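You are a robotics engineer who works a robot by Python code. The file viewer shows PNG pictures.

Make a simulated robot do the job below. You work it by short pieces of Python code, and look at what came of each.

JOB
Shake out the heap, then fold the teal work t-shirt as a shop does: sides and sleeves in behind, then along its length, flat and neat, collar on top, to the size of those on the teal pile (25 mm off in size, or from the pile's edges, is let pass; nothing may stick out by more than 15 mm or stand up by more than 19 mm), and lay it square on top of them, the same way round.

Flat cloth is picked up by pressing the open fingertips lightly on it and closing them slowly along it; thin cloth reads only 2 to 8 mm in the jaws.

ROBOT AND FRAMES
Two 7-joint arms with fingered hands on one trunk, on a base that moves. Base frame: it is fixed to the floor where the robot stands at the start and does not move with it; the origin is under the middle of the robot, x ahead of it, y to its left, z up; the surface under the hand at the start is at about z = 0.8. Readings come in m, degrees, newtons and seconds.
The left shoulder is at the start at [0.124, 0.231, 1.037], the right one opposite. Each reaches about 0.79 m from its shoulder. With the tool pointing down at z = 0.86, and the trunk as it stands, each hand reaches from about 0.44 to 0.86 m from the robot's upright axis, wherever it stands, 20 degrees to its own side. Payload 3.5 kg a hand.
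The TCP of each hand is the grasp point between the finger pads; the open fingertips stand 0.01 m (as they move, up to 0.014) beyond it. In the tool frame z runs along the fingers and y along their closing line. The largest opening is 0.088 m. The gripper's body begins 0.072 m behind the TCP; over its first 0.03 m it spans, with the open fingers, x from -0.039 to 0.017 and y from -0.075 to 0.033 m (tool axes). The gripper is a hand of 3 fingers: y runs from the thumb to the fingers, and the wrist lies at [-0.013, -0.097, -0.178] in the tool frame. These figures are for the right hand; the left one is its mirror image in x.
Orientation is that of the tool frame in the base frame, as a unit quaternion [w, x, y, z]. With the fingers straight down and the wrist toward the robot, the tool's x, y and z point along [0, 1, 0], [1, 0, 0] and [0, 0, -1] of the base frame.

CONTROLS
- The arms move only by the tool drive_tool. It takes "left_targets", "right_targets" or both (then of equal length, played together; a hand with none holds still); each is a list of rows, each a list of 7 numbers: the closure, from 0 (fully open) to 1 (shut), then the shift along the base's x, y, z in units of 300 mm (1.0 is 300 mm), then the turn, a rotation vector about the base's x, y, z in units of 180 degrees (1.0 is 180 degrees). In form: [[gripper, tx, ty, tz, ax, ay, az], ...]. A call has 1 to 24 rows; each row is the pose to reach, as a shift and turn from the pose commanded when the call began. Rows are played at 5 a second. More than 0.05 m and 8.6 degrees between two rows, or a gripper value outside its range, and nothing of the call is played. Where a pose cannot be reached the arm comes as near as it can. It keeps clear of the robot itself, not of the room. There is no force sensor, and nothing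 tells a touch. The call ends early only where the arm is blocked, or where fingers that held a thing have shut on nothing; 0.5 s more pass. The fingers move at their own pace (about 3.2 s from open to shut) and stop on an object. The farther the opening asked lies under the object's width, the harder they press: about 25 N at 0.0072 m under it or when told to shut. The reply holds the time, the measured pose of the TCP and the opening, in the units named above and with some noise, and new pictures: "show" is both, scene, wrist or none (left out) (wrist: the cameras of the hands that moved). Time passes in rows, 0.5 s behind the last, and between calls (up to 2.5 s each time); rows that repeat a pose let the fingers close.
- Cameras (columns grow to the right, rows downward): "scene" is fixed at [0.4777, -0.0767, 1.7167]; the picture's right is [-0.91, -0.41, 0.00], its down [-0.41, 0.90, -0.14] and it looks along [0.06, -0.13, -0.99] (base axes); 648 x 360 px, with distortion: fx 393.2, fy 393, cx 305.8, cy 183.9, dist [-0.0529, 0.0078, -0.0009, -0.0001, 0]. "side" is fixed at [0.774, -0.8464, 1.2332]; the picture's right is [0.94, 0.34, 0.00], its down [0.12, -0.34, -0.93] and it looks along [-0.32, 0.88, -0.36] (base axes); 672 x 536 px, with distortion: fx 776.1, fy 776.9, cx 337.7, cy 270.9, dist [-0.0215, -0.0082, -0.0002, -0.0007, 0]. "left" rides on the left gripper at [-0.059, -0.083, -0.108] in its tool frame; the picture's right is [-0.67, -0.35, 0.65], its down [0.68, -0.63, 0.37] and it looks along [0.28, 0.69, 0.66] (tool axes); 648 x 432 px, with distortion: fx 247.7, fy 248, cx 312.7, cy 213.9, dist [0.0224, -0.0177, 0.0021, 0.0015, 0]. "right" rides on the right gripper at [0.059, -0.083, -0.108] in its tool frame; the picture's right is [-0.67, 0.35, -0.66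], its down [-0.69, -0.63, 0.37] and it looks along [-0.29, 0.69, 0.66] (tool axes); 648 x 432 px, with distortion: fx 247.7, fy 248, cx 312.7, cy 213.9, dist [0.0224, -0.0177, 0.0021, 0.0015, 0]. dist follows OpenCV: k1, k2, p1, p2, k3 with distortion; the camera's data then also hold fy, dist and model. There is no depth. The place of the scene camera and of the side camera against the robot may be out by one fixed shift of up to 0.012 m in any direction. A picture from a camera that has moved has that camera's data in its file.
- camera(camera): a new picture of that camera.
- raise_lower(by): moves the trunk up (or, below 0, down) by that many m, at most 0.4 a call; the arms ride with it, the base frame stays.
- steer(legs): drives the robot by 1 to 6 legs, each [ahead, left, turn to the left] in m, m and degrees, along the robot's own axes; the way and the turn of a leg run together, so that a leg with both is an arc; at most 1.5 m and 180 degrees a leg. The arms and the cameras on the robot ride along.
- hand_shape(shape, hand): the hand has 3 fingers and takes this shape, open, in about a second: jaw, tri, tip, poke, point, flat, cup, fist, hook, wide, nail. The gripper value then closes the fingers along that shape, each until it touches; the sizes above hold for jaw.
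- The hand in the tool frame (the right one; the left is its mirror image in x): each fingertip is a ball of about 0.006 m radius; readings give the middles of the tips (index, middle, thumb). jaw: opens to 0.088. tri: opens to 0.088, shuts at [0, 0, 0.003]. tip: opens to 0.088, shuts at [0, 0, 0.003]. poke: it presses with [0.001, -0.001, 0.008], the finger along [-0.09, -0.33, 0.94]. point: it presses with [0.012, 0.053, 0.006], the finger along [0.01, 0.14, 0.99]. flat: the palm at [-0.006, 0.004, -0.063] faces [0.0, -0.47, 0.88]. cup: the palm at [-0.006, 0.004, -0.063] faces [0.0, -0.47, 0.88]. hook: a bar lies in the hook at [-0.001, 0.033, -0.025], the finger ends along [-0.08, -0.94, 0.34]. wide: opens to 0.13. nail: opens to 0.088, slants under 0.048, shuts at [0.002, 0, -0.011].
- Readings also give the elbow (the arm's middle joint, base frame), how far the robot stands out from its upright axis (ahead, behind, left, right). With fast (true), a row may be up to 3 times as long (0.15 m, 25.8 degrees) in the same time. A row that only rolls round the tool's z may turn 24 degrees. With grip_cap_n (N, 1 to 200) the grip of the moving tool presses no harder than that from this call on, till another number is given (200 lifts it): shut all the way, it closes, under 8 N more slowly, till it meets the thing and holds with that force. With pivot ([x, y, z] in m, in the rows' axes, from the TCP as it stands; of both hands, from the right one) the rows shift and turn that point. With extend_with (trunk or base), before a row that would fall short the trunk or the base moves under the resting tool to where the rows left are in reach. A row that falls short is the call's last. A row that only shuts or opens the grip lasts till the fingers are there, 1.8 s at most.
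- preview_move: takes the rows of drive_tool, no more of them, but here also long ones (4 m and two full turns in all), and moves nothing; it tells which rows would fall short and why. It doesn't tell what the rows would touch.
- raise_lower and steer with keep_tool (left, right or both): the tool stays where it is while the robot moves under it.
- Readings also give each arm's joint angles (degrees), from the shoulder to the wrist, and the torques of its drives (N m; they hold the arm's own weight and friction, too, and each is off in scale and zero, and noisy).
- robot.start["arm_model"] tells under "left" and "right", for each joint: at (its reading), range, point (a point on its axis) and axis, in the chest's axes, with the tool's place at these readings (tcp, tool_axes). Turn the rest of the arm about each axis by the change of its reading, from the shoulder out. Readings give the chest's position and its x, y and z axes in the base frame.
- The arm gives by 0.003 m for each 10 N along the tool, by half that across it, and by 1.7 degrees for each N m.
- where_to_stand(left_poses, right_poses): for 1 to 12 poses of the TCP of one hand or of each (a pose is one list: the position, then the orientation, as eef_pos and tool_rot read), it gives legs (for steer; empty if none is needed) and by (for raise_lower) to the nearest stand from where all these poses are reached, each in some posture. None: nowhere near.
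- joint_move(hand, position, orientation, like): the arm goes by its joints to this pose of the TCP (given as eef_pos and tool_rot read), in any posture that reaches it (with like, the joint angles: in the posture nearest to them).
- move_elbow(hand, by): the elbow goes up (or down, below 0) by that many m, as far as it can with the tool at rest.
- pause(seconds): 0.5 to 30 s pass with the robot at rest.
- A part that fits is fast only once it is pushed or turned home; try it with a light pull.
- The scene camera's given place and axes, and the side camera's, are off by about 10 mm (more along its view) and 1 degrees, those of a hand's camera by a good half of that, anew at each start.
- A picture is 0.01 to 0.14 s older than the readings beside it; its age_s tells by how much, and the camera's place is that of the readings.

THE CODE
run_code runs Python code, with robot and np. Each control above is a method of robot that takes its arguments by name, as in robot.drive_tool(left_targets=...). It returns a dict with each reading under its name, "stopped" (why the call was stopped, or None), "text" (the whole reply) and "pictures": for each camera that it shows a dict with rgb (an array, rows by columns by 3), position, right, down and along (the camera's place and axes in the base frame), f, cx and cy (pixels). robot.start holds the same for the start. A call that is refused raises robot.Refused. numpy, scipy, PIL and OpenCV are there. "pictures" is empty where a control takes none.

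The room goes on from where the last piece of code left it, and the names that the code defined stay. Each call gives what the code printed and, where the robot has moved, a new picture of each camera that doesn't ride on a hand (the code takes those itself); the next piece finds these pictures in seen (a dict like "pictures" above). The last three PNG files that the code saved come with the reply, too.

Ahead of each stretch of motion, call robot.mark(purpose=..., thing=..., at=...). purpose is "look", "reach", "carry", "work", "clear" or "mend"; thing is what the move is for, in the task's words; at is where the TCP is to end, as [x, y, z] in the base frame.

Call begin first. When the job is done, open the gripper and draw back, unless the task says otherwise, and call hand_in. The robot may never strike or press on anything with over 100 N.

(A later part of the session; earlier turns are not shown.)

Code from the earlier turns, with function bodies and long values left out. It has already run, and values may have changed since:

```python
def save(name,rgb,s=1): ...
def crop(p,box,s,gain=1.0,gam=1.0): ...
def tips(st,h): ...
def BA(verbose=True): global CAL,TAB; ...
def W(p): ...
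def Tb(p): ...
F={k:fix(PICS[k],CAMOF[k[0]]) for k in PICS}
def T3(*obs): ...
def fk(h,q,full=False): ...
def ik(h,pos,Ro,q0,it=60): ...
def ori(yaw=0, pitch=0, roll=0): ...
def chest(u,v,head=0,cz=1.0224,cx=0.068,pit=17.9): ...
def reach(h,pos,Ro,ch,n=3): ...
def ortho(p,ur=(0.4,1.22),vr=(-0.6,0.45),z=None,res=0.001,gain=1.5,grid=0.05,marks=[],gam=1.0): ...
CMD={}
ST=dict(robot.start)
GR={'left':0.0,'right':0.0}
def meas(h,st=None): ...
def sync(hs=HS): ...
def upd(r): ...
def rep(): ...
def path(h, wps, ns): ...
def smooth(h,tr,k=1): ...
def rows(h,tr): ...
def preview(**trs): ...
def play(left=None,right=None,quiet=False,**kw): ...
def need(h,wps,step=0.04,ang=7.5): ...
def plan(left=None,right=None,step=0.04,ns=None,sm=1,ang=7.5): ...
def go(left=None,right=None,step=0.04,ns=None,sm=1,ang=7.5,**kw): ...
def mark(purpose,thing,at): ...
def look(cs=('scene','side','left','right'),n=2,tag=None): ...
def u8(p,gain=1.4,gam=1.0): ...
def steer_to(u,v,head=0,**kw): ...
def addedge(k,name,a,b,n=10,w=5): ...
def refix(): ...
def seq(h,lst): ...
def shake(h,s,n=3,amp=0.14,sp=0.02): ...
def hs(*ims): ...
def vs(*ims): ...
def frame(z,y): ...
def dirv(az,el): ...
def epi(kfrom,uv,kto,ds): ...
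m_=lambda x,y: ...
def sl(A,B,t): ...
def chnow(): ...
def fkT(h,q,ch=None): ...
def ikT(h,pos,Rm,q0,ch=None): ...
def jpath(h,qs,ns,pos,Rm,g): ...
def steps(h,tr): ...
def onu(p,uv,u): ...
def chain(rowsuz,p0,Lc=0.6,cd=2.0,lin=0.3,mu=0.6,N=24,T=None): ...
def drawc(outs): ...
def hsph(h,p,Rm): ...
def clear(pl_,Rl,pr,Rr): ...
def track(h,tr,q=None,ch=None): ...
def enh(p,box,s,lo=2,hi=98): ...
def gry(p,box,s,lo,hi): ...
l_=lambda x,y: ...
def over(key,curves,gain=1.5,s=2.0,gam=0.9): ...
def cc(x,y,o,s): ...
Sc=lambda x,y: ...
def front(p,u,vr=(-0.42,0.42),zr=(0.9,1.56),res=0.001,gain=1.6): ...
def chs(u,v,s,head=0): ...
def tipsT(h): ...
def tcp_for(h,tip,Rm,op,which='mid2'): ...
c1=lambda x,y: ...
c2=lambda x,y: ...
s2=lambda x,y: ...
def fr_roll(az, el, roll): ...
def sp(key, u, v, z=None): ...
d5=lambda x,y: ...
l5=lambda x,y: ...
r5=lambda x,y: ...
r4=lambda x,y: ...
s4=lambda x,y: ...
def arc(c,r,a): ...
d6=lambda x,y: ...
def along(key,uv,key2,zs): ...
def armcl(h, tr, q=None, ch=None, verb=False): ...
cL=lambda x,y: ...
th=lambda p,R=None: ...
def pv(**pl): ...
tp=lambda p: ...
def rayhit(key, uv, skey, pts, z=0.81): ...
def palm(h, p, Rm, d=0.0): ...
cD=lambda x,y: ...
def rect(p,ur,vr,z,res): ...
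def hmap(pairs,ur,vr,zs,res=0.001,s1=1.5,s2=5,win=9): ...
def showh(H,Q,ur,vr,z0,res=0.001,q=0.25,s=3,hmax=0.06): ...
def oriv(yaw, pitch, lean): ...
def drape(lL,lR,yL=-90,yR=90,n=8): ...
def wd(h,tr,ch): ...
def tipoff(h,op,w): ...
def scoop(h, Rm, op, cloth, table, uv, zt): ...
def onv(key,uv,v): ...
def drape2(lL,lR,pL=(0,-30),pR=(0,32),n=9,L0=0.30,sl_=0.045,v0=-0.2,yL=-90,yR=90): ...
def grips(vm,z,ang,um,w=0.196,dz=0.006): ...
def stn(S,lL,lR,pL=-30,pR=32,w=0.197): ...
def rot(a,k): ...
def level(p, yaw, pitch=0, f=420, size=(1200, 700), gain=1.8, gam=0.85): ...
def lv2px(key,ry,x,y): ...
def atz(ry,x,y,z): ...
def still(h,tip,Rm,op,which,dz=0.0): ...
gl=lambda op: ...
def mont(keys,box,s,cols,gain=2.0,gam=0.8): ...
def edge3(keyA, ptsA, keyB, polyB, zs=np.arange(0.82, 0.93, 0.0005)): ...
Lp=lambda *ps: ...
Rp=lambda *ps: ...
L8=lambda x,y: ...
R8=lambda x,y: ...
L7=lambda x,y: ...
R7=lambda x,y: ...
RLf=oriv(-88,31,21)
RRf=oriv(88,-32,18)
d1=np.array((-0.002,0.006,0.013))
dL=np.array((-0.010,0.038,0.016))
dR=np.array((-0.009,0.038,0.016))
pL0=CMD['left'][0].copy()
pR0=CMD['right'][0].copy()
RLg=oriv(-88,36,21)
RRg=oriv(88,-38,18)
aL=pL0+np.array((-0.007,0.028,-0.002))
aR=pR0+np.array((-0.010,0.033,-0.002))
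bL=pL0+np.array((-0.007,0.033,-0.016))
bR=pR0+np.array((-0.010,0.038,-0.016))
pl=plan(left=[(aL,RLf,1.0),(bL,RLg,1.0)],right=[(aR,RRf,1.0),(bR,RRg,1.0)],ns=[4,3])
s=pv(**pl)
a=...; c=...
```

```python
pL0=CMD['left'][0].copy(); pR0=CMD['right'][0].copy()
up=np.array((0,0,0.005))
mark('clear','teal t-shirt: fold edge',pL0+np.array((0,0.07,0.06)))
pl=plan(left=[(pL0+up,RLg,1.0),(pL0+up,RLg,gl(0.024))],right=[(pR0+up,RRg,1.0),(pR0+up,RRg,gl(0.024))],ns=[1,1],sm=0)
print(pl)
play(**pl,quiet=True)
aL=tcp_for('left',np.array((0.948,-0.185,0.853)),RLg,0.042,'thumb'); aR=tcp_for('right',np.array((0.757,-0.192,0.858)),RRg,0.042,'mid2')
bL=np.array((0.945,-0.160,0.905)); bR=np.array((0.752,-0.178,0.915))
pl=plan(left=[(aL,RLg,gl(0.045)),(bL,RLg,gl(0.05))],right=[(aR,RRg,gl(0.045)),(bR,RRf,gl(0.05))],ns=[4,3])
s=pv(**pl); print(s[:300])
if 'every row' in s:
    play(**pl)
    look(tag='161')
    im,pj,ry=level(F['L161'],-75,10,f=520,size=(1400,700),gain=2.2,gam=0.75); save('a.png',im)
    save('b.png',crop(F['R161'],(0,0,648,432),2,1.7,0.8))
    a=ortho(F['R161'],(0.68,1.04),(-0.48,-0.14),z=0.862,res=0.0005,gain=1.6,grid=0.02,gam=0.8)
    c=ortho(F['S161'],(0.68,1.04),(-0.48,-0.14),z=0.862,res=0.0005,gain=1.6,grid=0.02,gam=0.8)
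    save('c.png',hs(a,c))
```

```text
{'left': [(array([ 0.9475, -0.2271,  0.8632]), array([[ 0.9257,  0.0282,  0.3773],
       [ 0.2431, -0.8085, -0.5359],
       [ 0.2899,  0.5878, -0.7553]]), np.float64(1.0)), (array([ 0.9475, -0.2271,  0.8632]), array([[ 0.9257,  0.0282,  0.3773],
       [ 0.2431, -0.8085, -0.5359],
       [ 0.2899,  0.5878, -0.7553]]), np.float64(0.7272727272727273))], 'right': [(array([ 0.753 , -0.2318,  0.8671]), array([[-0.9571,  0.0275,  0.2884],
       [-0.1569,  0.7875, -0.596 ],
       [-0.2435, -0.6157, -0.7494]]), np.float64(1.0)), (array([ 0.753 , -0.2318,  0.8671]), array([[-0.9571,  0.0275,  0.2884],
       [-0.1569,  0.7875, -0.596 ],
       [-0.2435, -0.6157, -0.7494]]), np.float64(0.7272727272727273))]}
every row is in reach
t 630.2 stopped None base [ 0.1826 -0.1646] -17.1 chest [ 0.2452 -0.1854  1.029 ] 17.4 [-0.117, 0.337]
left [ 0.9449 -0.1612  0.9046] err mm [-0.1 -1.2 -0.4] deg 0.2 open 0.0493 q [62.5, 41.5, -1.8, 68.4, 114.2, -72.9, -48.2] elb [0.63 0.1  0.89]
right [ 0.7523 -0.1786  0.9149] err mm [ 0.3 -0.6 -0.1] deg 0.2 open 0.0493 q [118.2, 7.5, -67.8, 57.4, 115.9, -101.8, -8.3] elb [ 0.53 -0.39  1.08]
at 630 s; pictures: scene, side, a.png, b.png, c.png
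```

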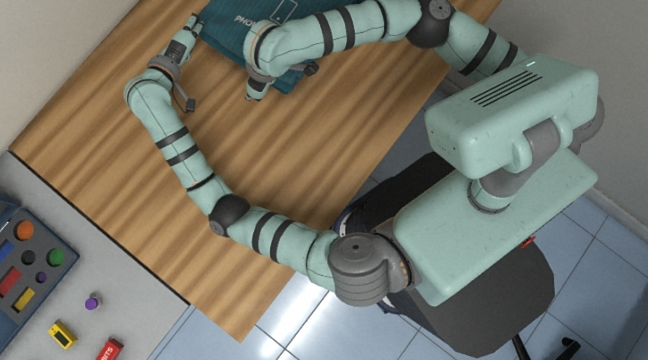

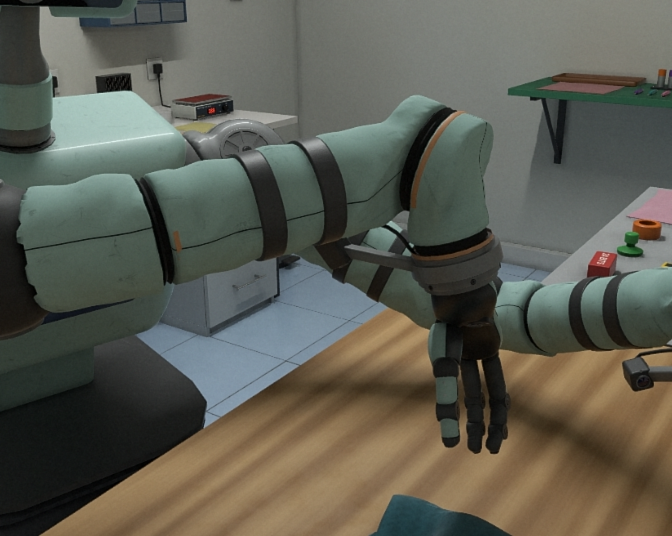

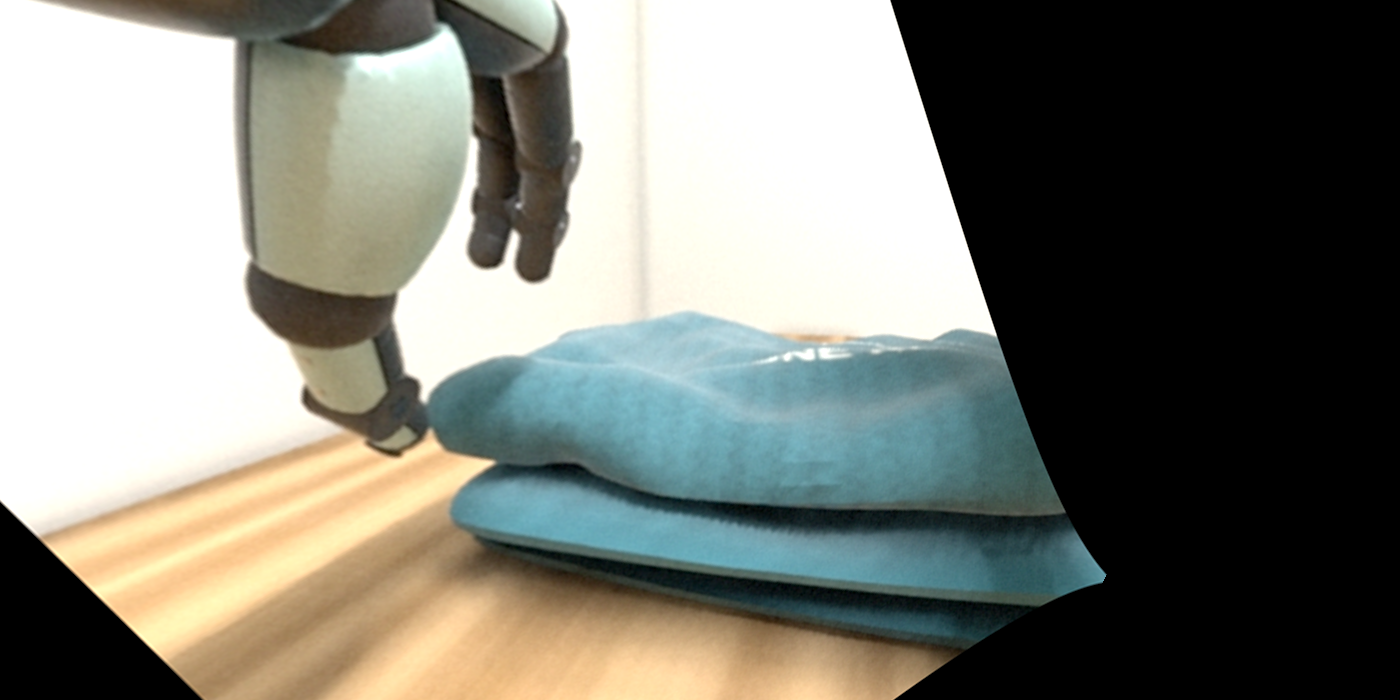

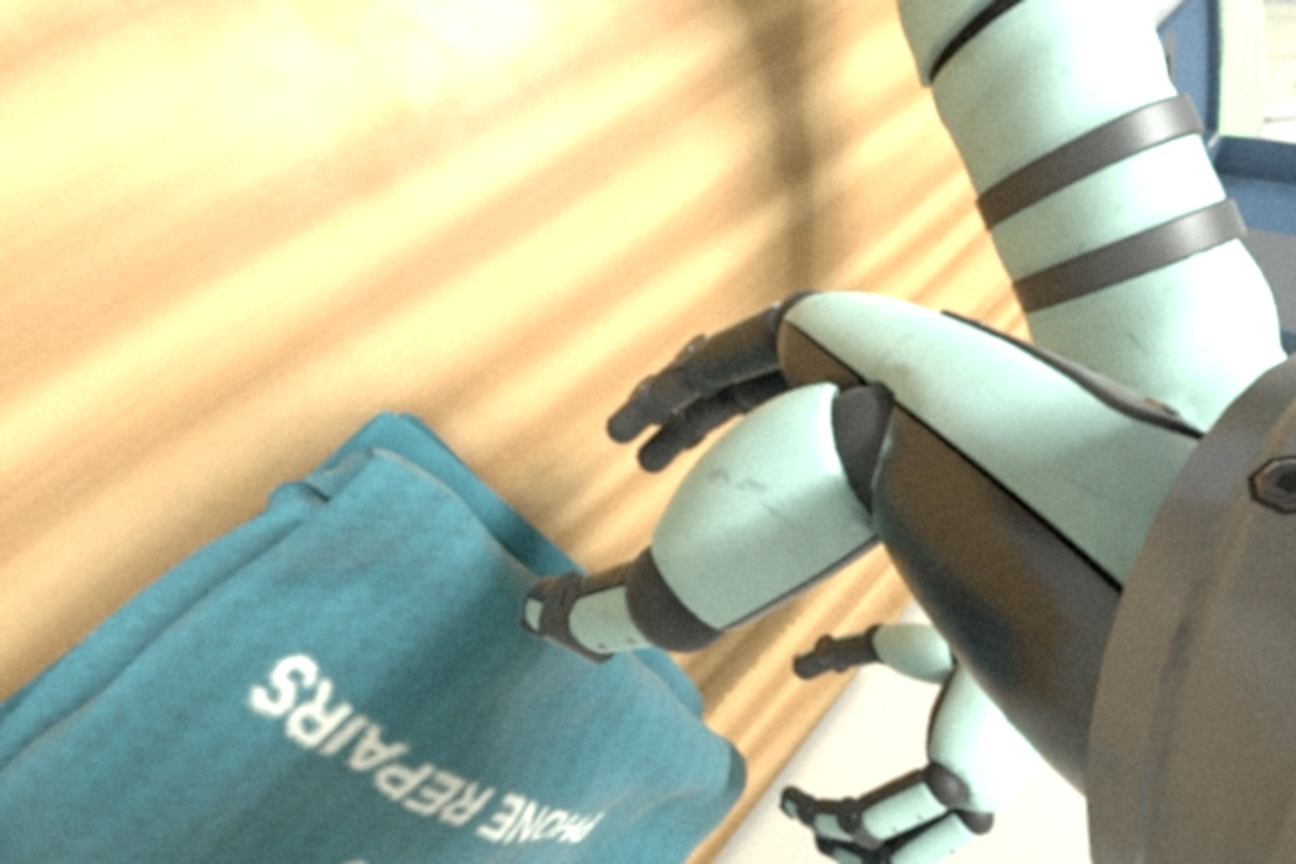

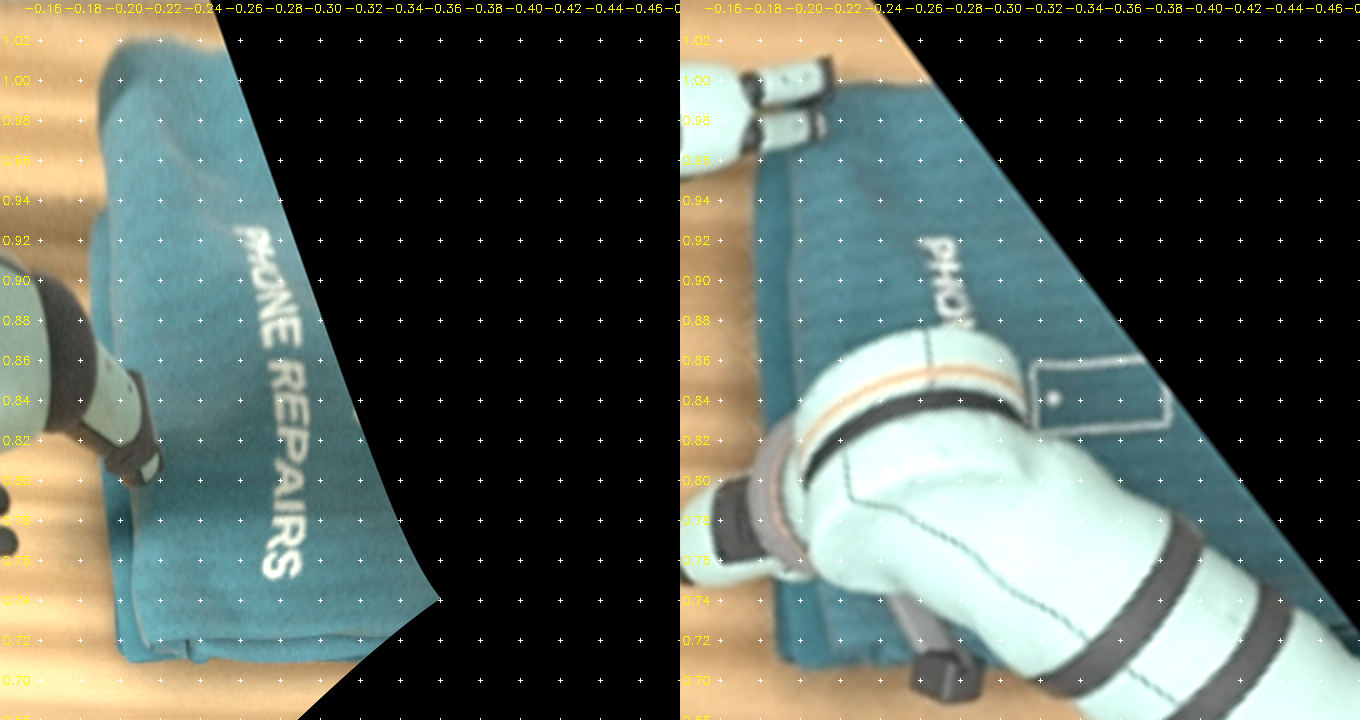

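```python
RLa=oriv(-60,12,10); RRa=ori(15,5,0)
pL=np.array((0.86,-0.13,1.0)); pR=np.array((0.70,-0.43,1.02))
pl=plan(left=[(np.array((0.92,-0.15,0.95)),oriv(-80,28,18),gl(0.06)),(pL,RLa,0.0)],right=[(np.array((0.74,-0.24,0.97)),oriv(70,-22,14),gl(0.06)),(pR,RRa,0.0)],ns=[4,10])
s=pv(**pl); print(s[:300], armcl('right',pl['right'],ch=chnow()), armcl('left',pl['left'],ch=chnow()))
if 'every row' in s:
    mark('reach','teal t-shirt: to pat it flat',np.array((0.86,-0.45,0.88)))
    play(**pl)
    look(tag='162')
    save('a.png',crop(F['L162'],(0,0,648,432),2,1.7,0.8))
    save('b.png',crop(F['R162'],(0,0,648,432),2,1.5,0.8))
    a=ortho(F['R162'],(0.66,1.06),(-0.62,-0.14),z=0.862,res=0.0006,gain=1.6,grid=0.02,gam=0.8)
    c=ortho(F['L162'],(0.66,1.06),(-0.62,-0.14),z=0.862,res=0.0006,gain=1.8,grid=0.02,gam=0.8)
    save('c.png',hs(a,c))
```

```text
every row is in reach 0.287 0.097
t 634.1 stopped None base [ 0.1826 -0.1646] -17.1 chest [ 0.2446 -0.1867  1.0287] 17.4 [-0.117, 0.337]
left [ 0.8595 -0.1315  0.9998] err mm [-0.5 -1.5 -0.2] deg 0.3 open 0.0832 q [74.9, 65.7, -21.3, 98.0, 102.9, -88.3, 22.4] elb [0.63 0.17 1.  ]
right [ 0.7004 -0.4312  1.0199] err mm [ 0.4 -1.2 -0.1] deg 0.2 open 0.0825 q [110.8, 68.8, -63.5, 108.0, 107.8, -80.3, 60.8] elb [ 0.39 -0.67  1.12]
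at 634 s; pictures: scene, side, a.png, b.png, c.png
```

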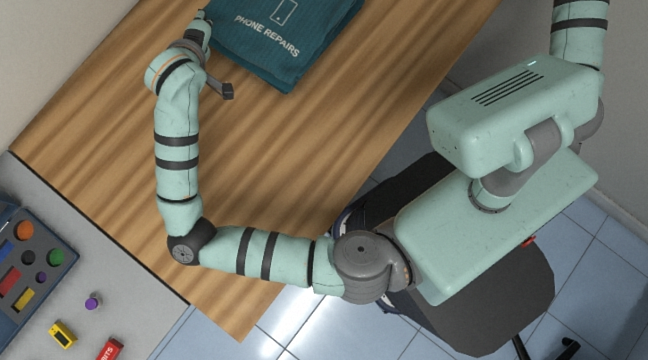

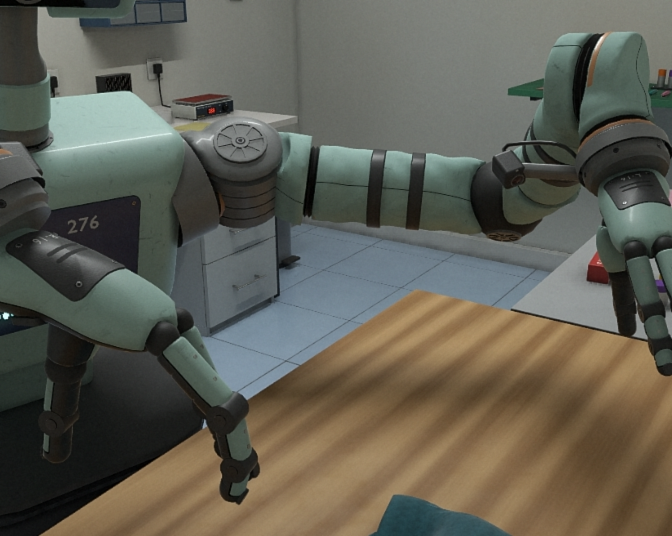

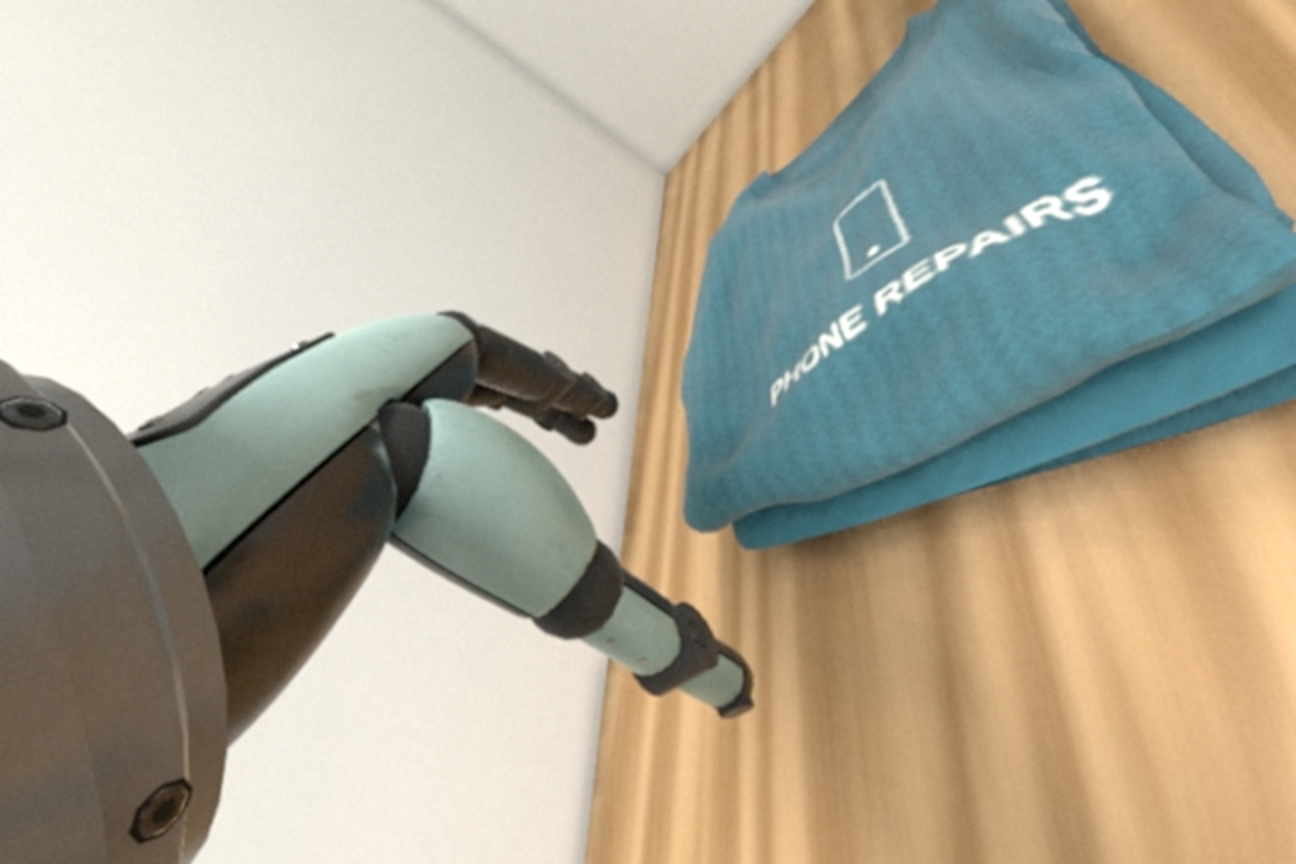

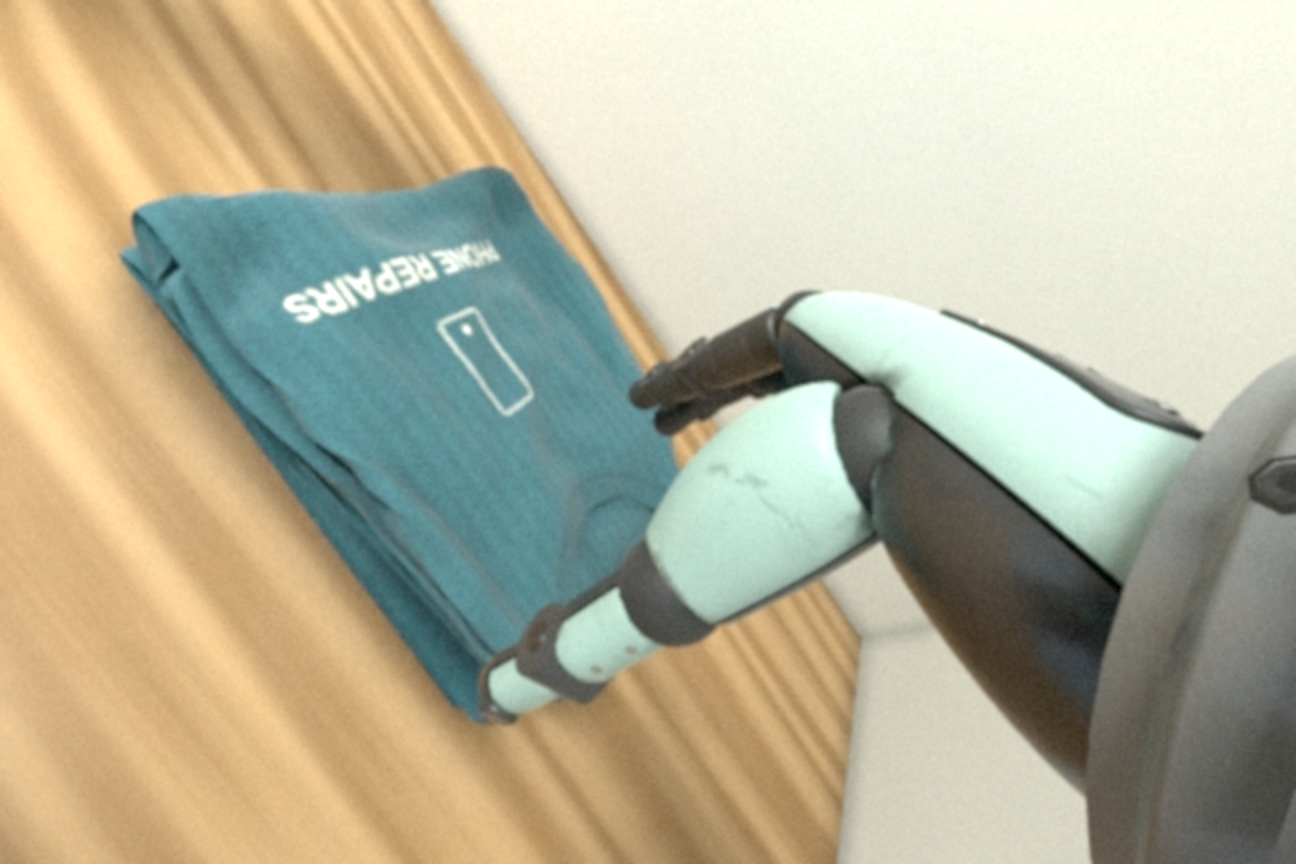

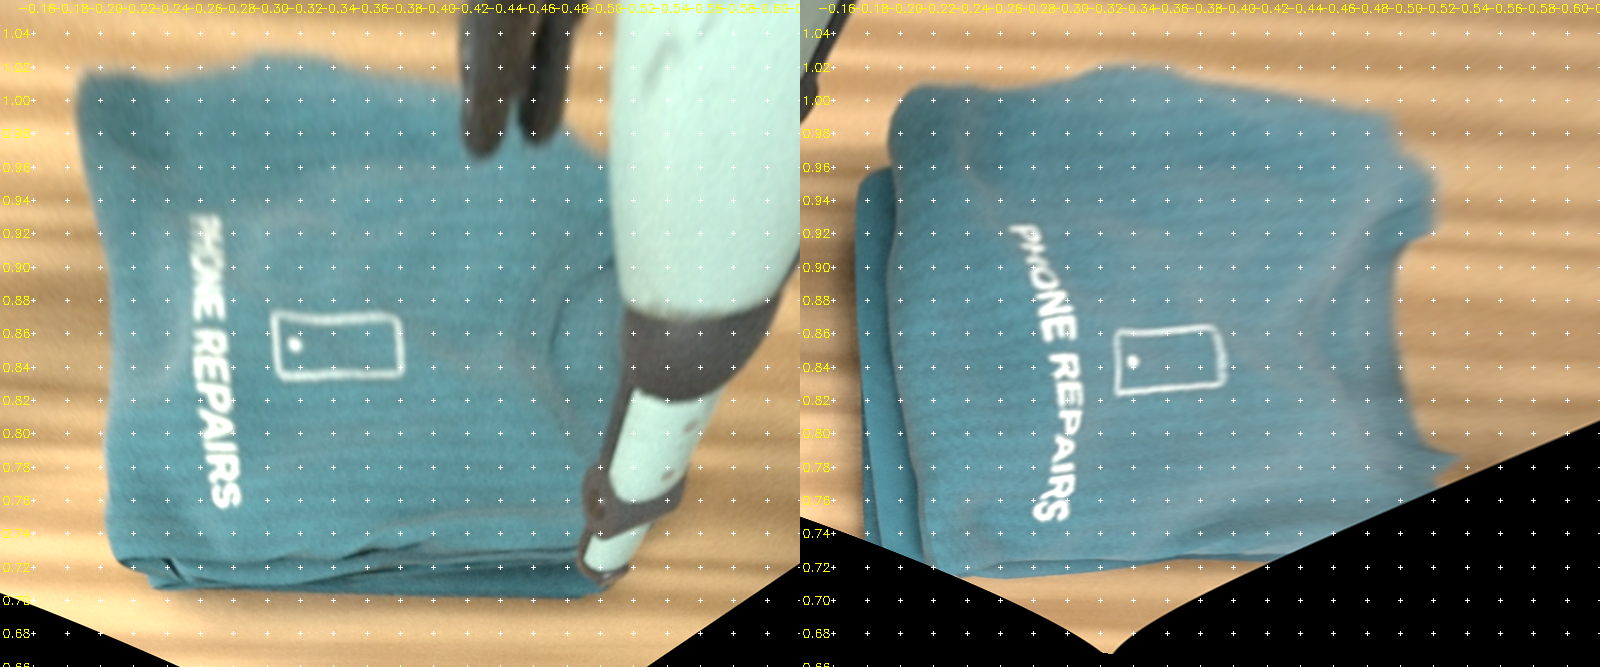

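```python
for k in ('L162','R162'): print(k,Tb(np.array(F[k]['position'])))
ur,vr=(0.69,1.03),(-0.58,-0.17)
H,Q=hmap([('L162','R162')],ur,vr,np.arange(0.83,0.90,0.001))
save('a.png',showh(H,Q,ur,vr,0.838,hmax=0.055,s=2,q=0.2))
save('b.png',ortho(F['S162'],(0.66,1.06),(-0.52,-0.14),z=0.862,res=0.0005,gain=1.6,grid=0.02,gam=0.8))
save('c.png',crop(F['D162'],(300,440,600,536),4,2.0,0.8))
```

```text
L162 [ 0.7449 -0.0788  1.078 ]
R162 [ 0.605  -0.405   1.1177]
at 634 s; pictures: a.png, b.png, c.png
```

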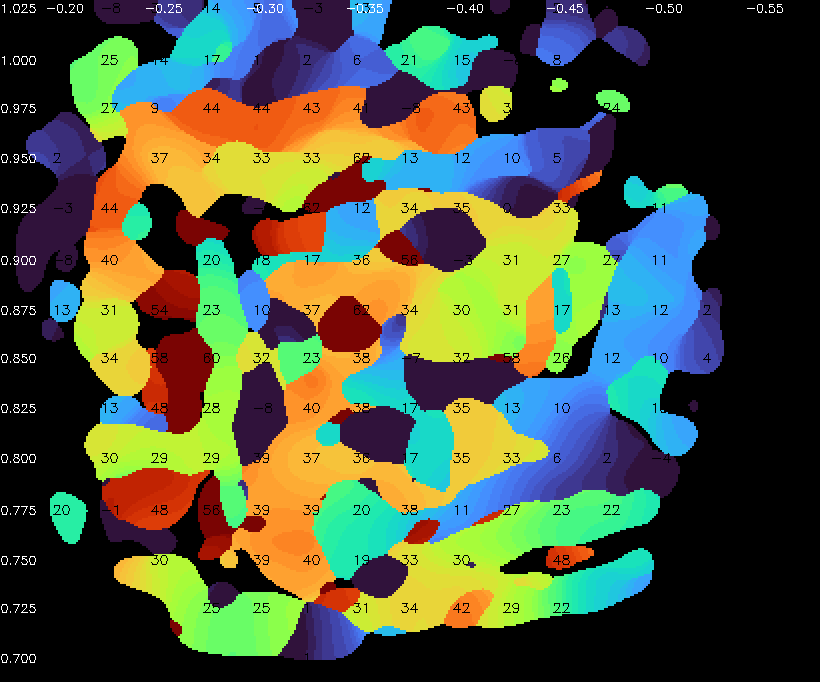

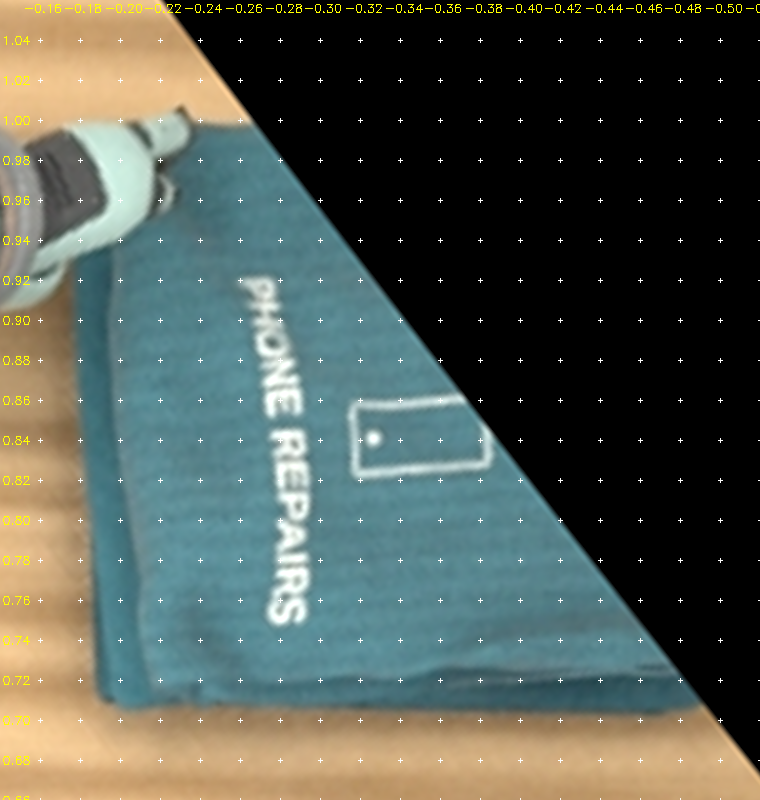

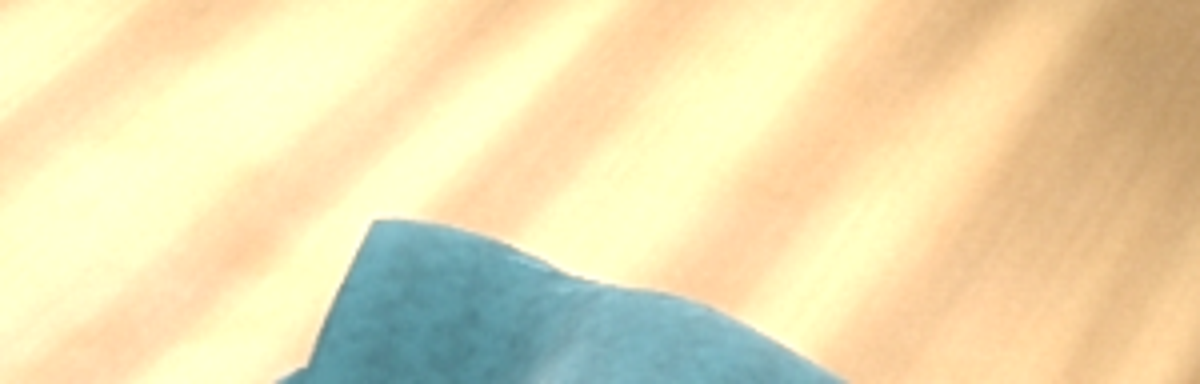

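```python
for h in ('right','left'):
    r=robot.hand_shape(shape='flat',hand=h); upd(r); GR[h]=0.0
rep()
for h in ('right','left'):
    p,Rm=meas(h)[:2]
    t=tipsT(h); print(h,np.round((t-p)@Rm,4))
    print(palm(h,np.zeros(3),np.eye(3),0.0),palm(h,np.zeros(3),np.eye(3),0.06))
look(tag='163')
save('a.png',crop(F['R163'],(0,0,648,432),2,1.5,0.8))
save('b.png',crop(F['D163'],(0,0,672,536),1.5,1.5,0.8))
a=ortho(F['R163'],(0.66,1.06),(-0.62,-0.14),z=0.85,res=0.0005,gain=1.6,grid=0.02,gam=0.8)
save('c.png',a)
```

```text
t 635.9 stopped None base [ 0.1826 -0.1646] -17.1 chest [ 0.2446 -0.1867  1.0287] 17.4 [-0.117, 0.337]
left [ 0.8595 -0.1316  0.9999] err mm [-0.5 -1.6 -0.1] deg 0.3 open 0.0 q [74.9, 65.7, -21.3, 98.0, 102.9, -88.3, 22.4] elb [0.63 0.17 1.  ]
right [ 0.7004 -0.4312  1.0199] err mm [ 0.4 -1.2 -0.1] deg 0.2 open 0.0 q [110.8, 68.8, -63.5, 108.0, 107.8, -80.3, 60.8] elb [ 0.39 -0.67  1.12]
right [[ 0.0084  0.0784 -0.0178]
 [-0.009   0.0883 -0.0135]
 [ 0.0332  0.0466 -0.0381]]
[ 0.006 -0.004  0.063] [ 0.006  -0.057   0.0348]
left [[-0.0093  0.0774 -0.017 ]
 [ 0.0093  0.085  -0.0116]
 [-0.0423  0.042  -0.0383]]
[-0.006 -0.004  0.063] [-0.006  -0.057   0.0348]
at 636 s; pictures: scene, side, a.png, b.png, c.png
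```

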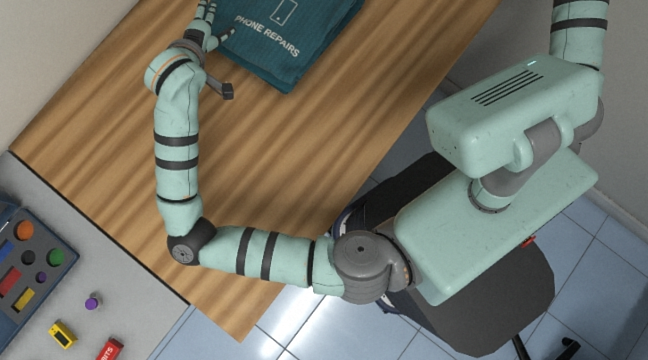

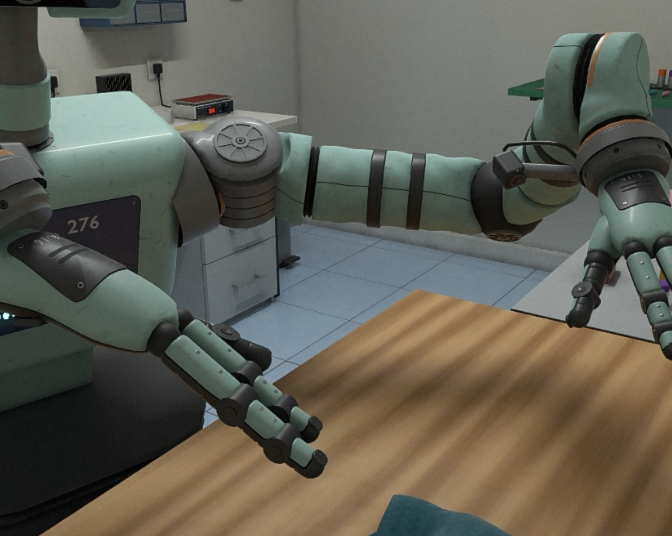

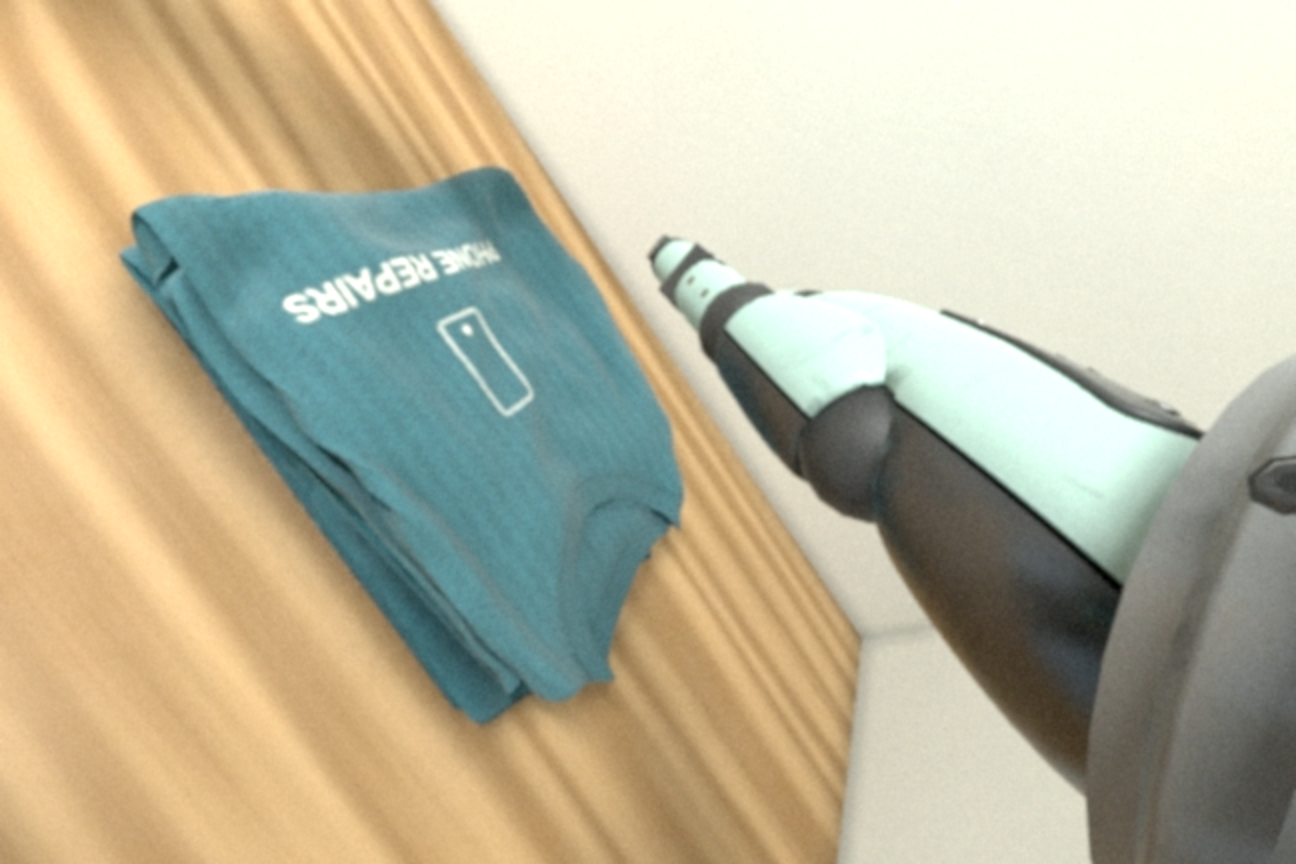

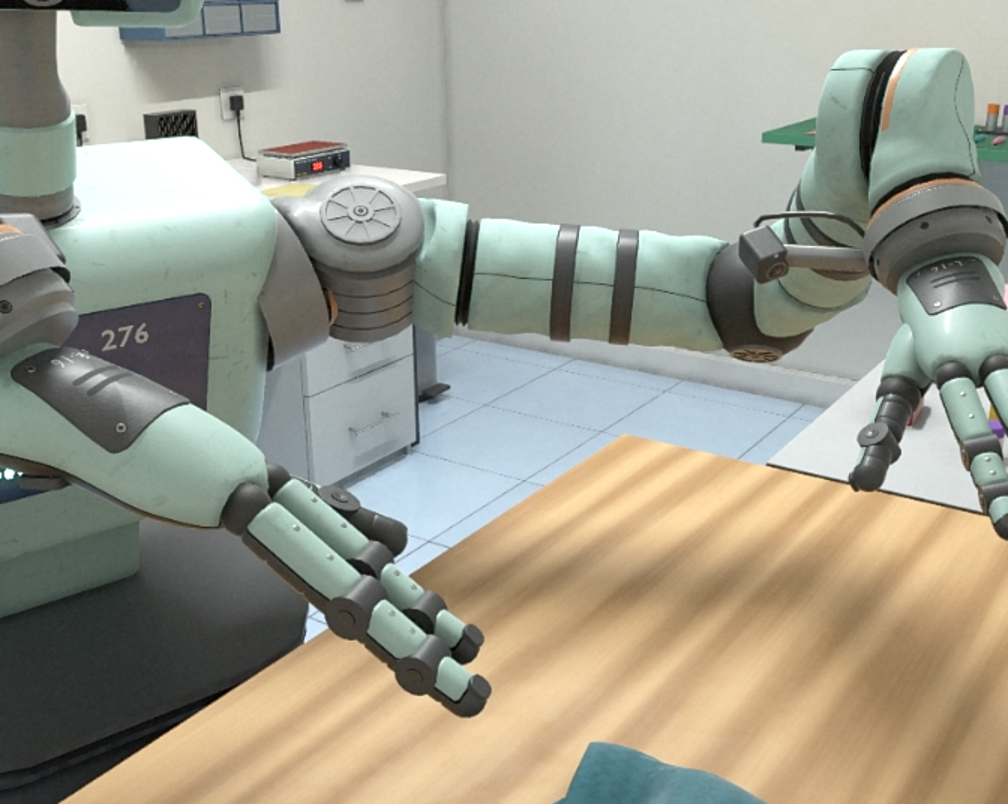

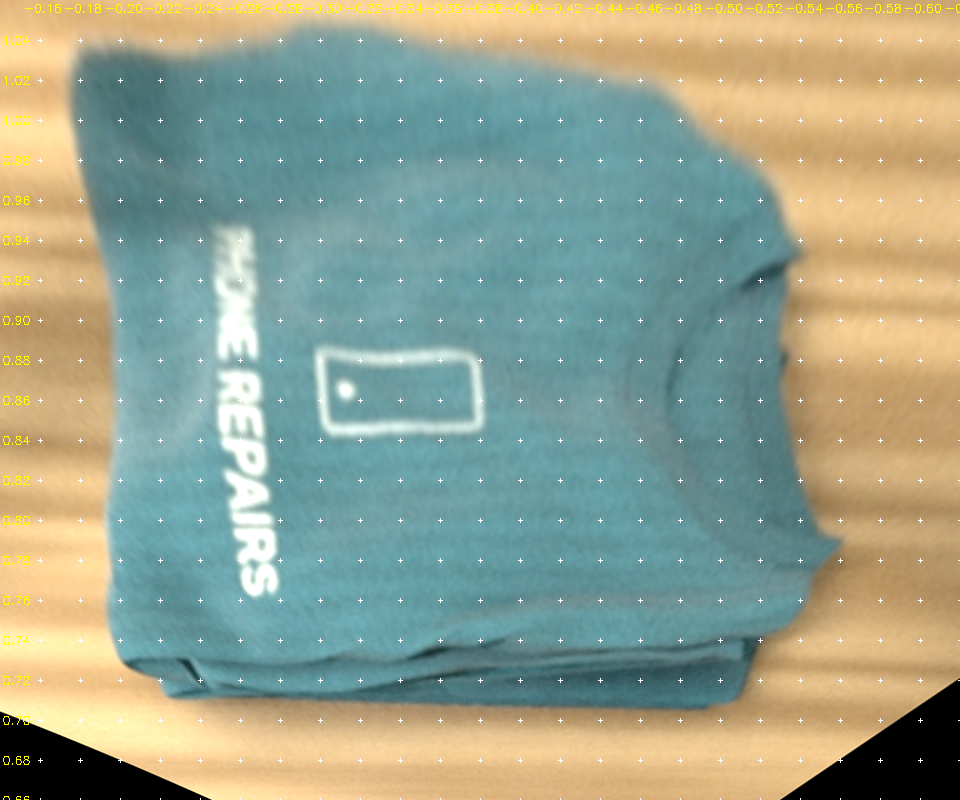

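```python
TIPF={'right':np.array((-0.009,0.087,-0.0135)),'left':np.array((0.009,0.087,-0.0125))}
def fp(h,u,v,zb,yaw,pit,roll=0):
    Rm=ori(yaw,pit,roll)
    return (np.array((u,v,zb+0.006))-Rm@TIPF[h],Rm,0.0)
def camp(h,k):
    return k[0]+k[1]@np.array((0.059 if h=='right' else -0.059,-0.083,-0.108))
L=[fp('left',0.97,-0.30,0.915,-68,19),fp('left',0.97,-0.30,0.87,-68,19),fp('left',0.97,-0.30,0.853,-68,19)]
Rr=[fp('right',0.86,-0.345,0.915,10,19),fp('right',0.86,-0.345,0.872,10,19),fp('right',0.86,-0.345,0.857,10,19)]
pl=plan(left=L,right=Rr,ns=[6,2,3])
s=pv(**pl); print(s[:300]); ch=chnow()
print(wd('left',L,ch),armcl('left',L,ch=ch,verb=True),armcl('right',Rr,ch=ch,verb=True),camp('left',L[-1]),camp('right',Rr[-1]),clear(L[-1][0],L[-1][1],Rr[-1][0],Rr[-1][1]))
```

```text
every row is in reach
[ 0.932 -0.231  0.881] elb [0.65 0.06 0.93] wr [ 0.89 -0.09  1.02] 0.135 0.0 [ 75.  40. -21.  63. 100. -74. -13.]
[ 0.932 -0.231  0.836] elb [0.65 0.05 0.91] wr [ 0.89 -0.09  0.97] 0.112 0.0 [ 72.  38. -20.  61.  98. -70. -18.]
[ 0.932 -0.231  0.819] elb [0.64 0.05 0.9 ] wr [ 0.89 -0.09  0.96] 0.105 0.0003 [ 70.  37. -20.  61.  98. -69. -20.]
[ 0.782 -0.35   0.88 ] elb [ 0.47 -0.62  1.02] wr [ 0.64 -0.39  1.02] 0.219 0.0 [ 95.  48. -70. 105.  57. -67.  83.]
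[ 0.782 -0.35   0.837] elb [ 0.47 -0.62  0.99] wr [ 0.64 -0.39  0.97] 0.176 0.0 [ 90.  46. -72. 103.  50. -64.  84.]
[ 0.782 -0.35   0.822] elb [ 0.46 -0.62  0.98] wr [ 0.64 -0.39  0.96] 0.161 0.0003 [ 88.  46. -72. 103.  47. -64.  85.]
[np.float64(0.5317336640849177), np.float64(0.5358609634741374), np.float64(0.5383916491224743)] 0.105 0.161 [ 0.8351 -0.1476  0.894 ] [ 0.6596 -0.3113  0.897 ] 0.13790663768371453
at 636 s; pictures: scene, side
```

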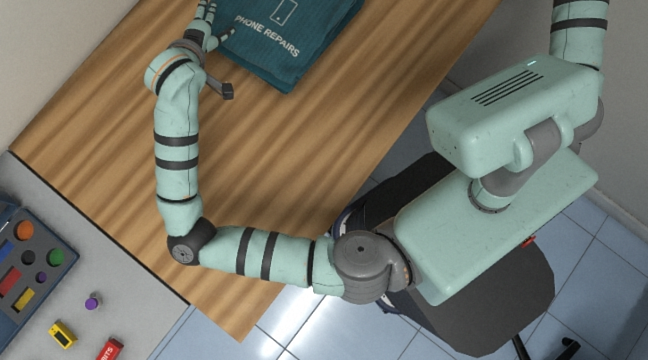

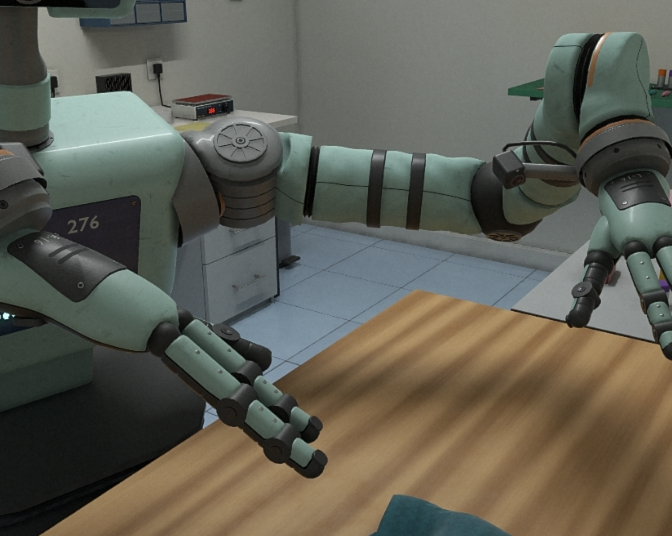

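```python
L=[fp('left',0.97,-0.30,z,-68,22) for z in (0.915,0.872,0.853)]
Rr=[fp('right',0.86,-0.34,z,14,22) for z in (0.915,0.874,0.857)]
pl=plan(left=L,right=Rr,ns=[6,2,3])
s=pv(**pl); print(s[:300])
if 'every row' in s:
    mark('work','teal t-shirt: pat it flat',Rr[-1][0])
    play(**pl)
    look(tag='164')
    print(tipsT('left'),tipsT('right'))
    im,pj,ry=level(F['L164'],-70,0,f=520,size=(1400,600),gain=2.0,gam=0.75); save('a.png',im)
    im,pj,ry=level(F['R164'],0,0,f=420,size=(1400,600),gain=1.8,gam=0.75); save('b.png',im)
    print(Tb(np.array(F['L164']['position'])),Tb(np.array(F['R164']['position'])))
```

```text
every row is in reach
t 638.6 stopped None base [ 0.1826 -0.1646] -17.1 chest [ 0.2448 -0.1869  1.0291] 17.4 [-0.117, 0.337]
left [ 0.9326 -0.2352  0.8149] err mm [-0.6 -2.3  0.1] deg 0.2 open 0.0 q [68.4, 36.6, -19.4, 62.1, 98.4, -65.9, -22.8] elb [0.64 0.06 0.9 ]
right [ 0.7844 -0.3511  0.8177] err mm [-0.1 -1.6 -0.2] deg 0.2 open 0.0 q [84.1, 46.3, -68.7, 103.5, 42.5, -58.2, 79.2] elb [ 0.45 -0.62  0.97]
[[ 0.9484 -0.2995  0.8595]
 [ 0.9694 -0.3018  0.8576]
 [ 0.9115 -0.2743  0.871 ]] [[ 0.8473 -0.326   0.8651]
 [ 0.8591 -0.3422  0.8634]
 [ 0.8038 -0.3115  0.8719]]
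[ 0.8375 -0.1454  0.8847] [ 0.6651 -0.3291  0.8858]
at 640 s; pictures: scene, side, a.png, b.png
```

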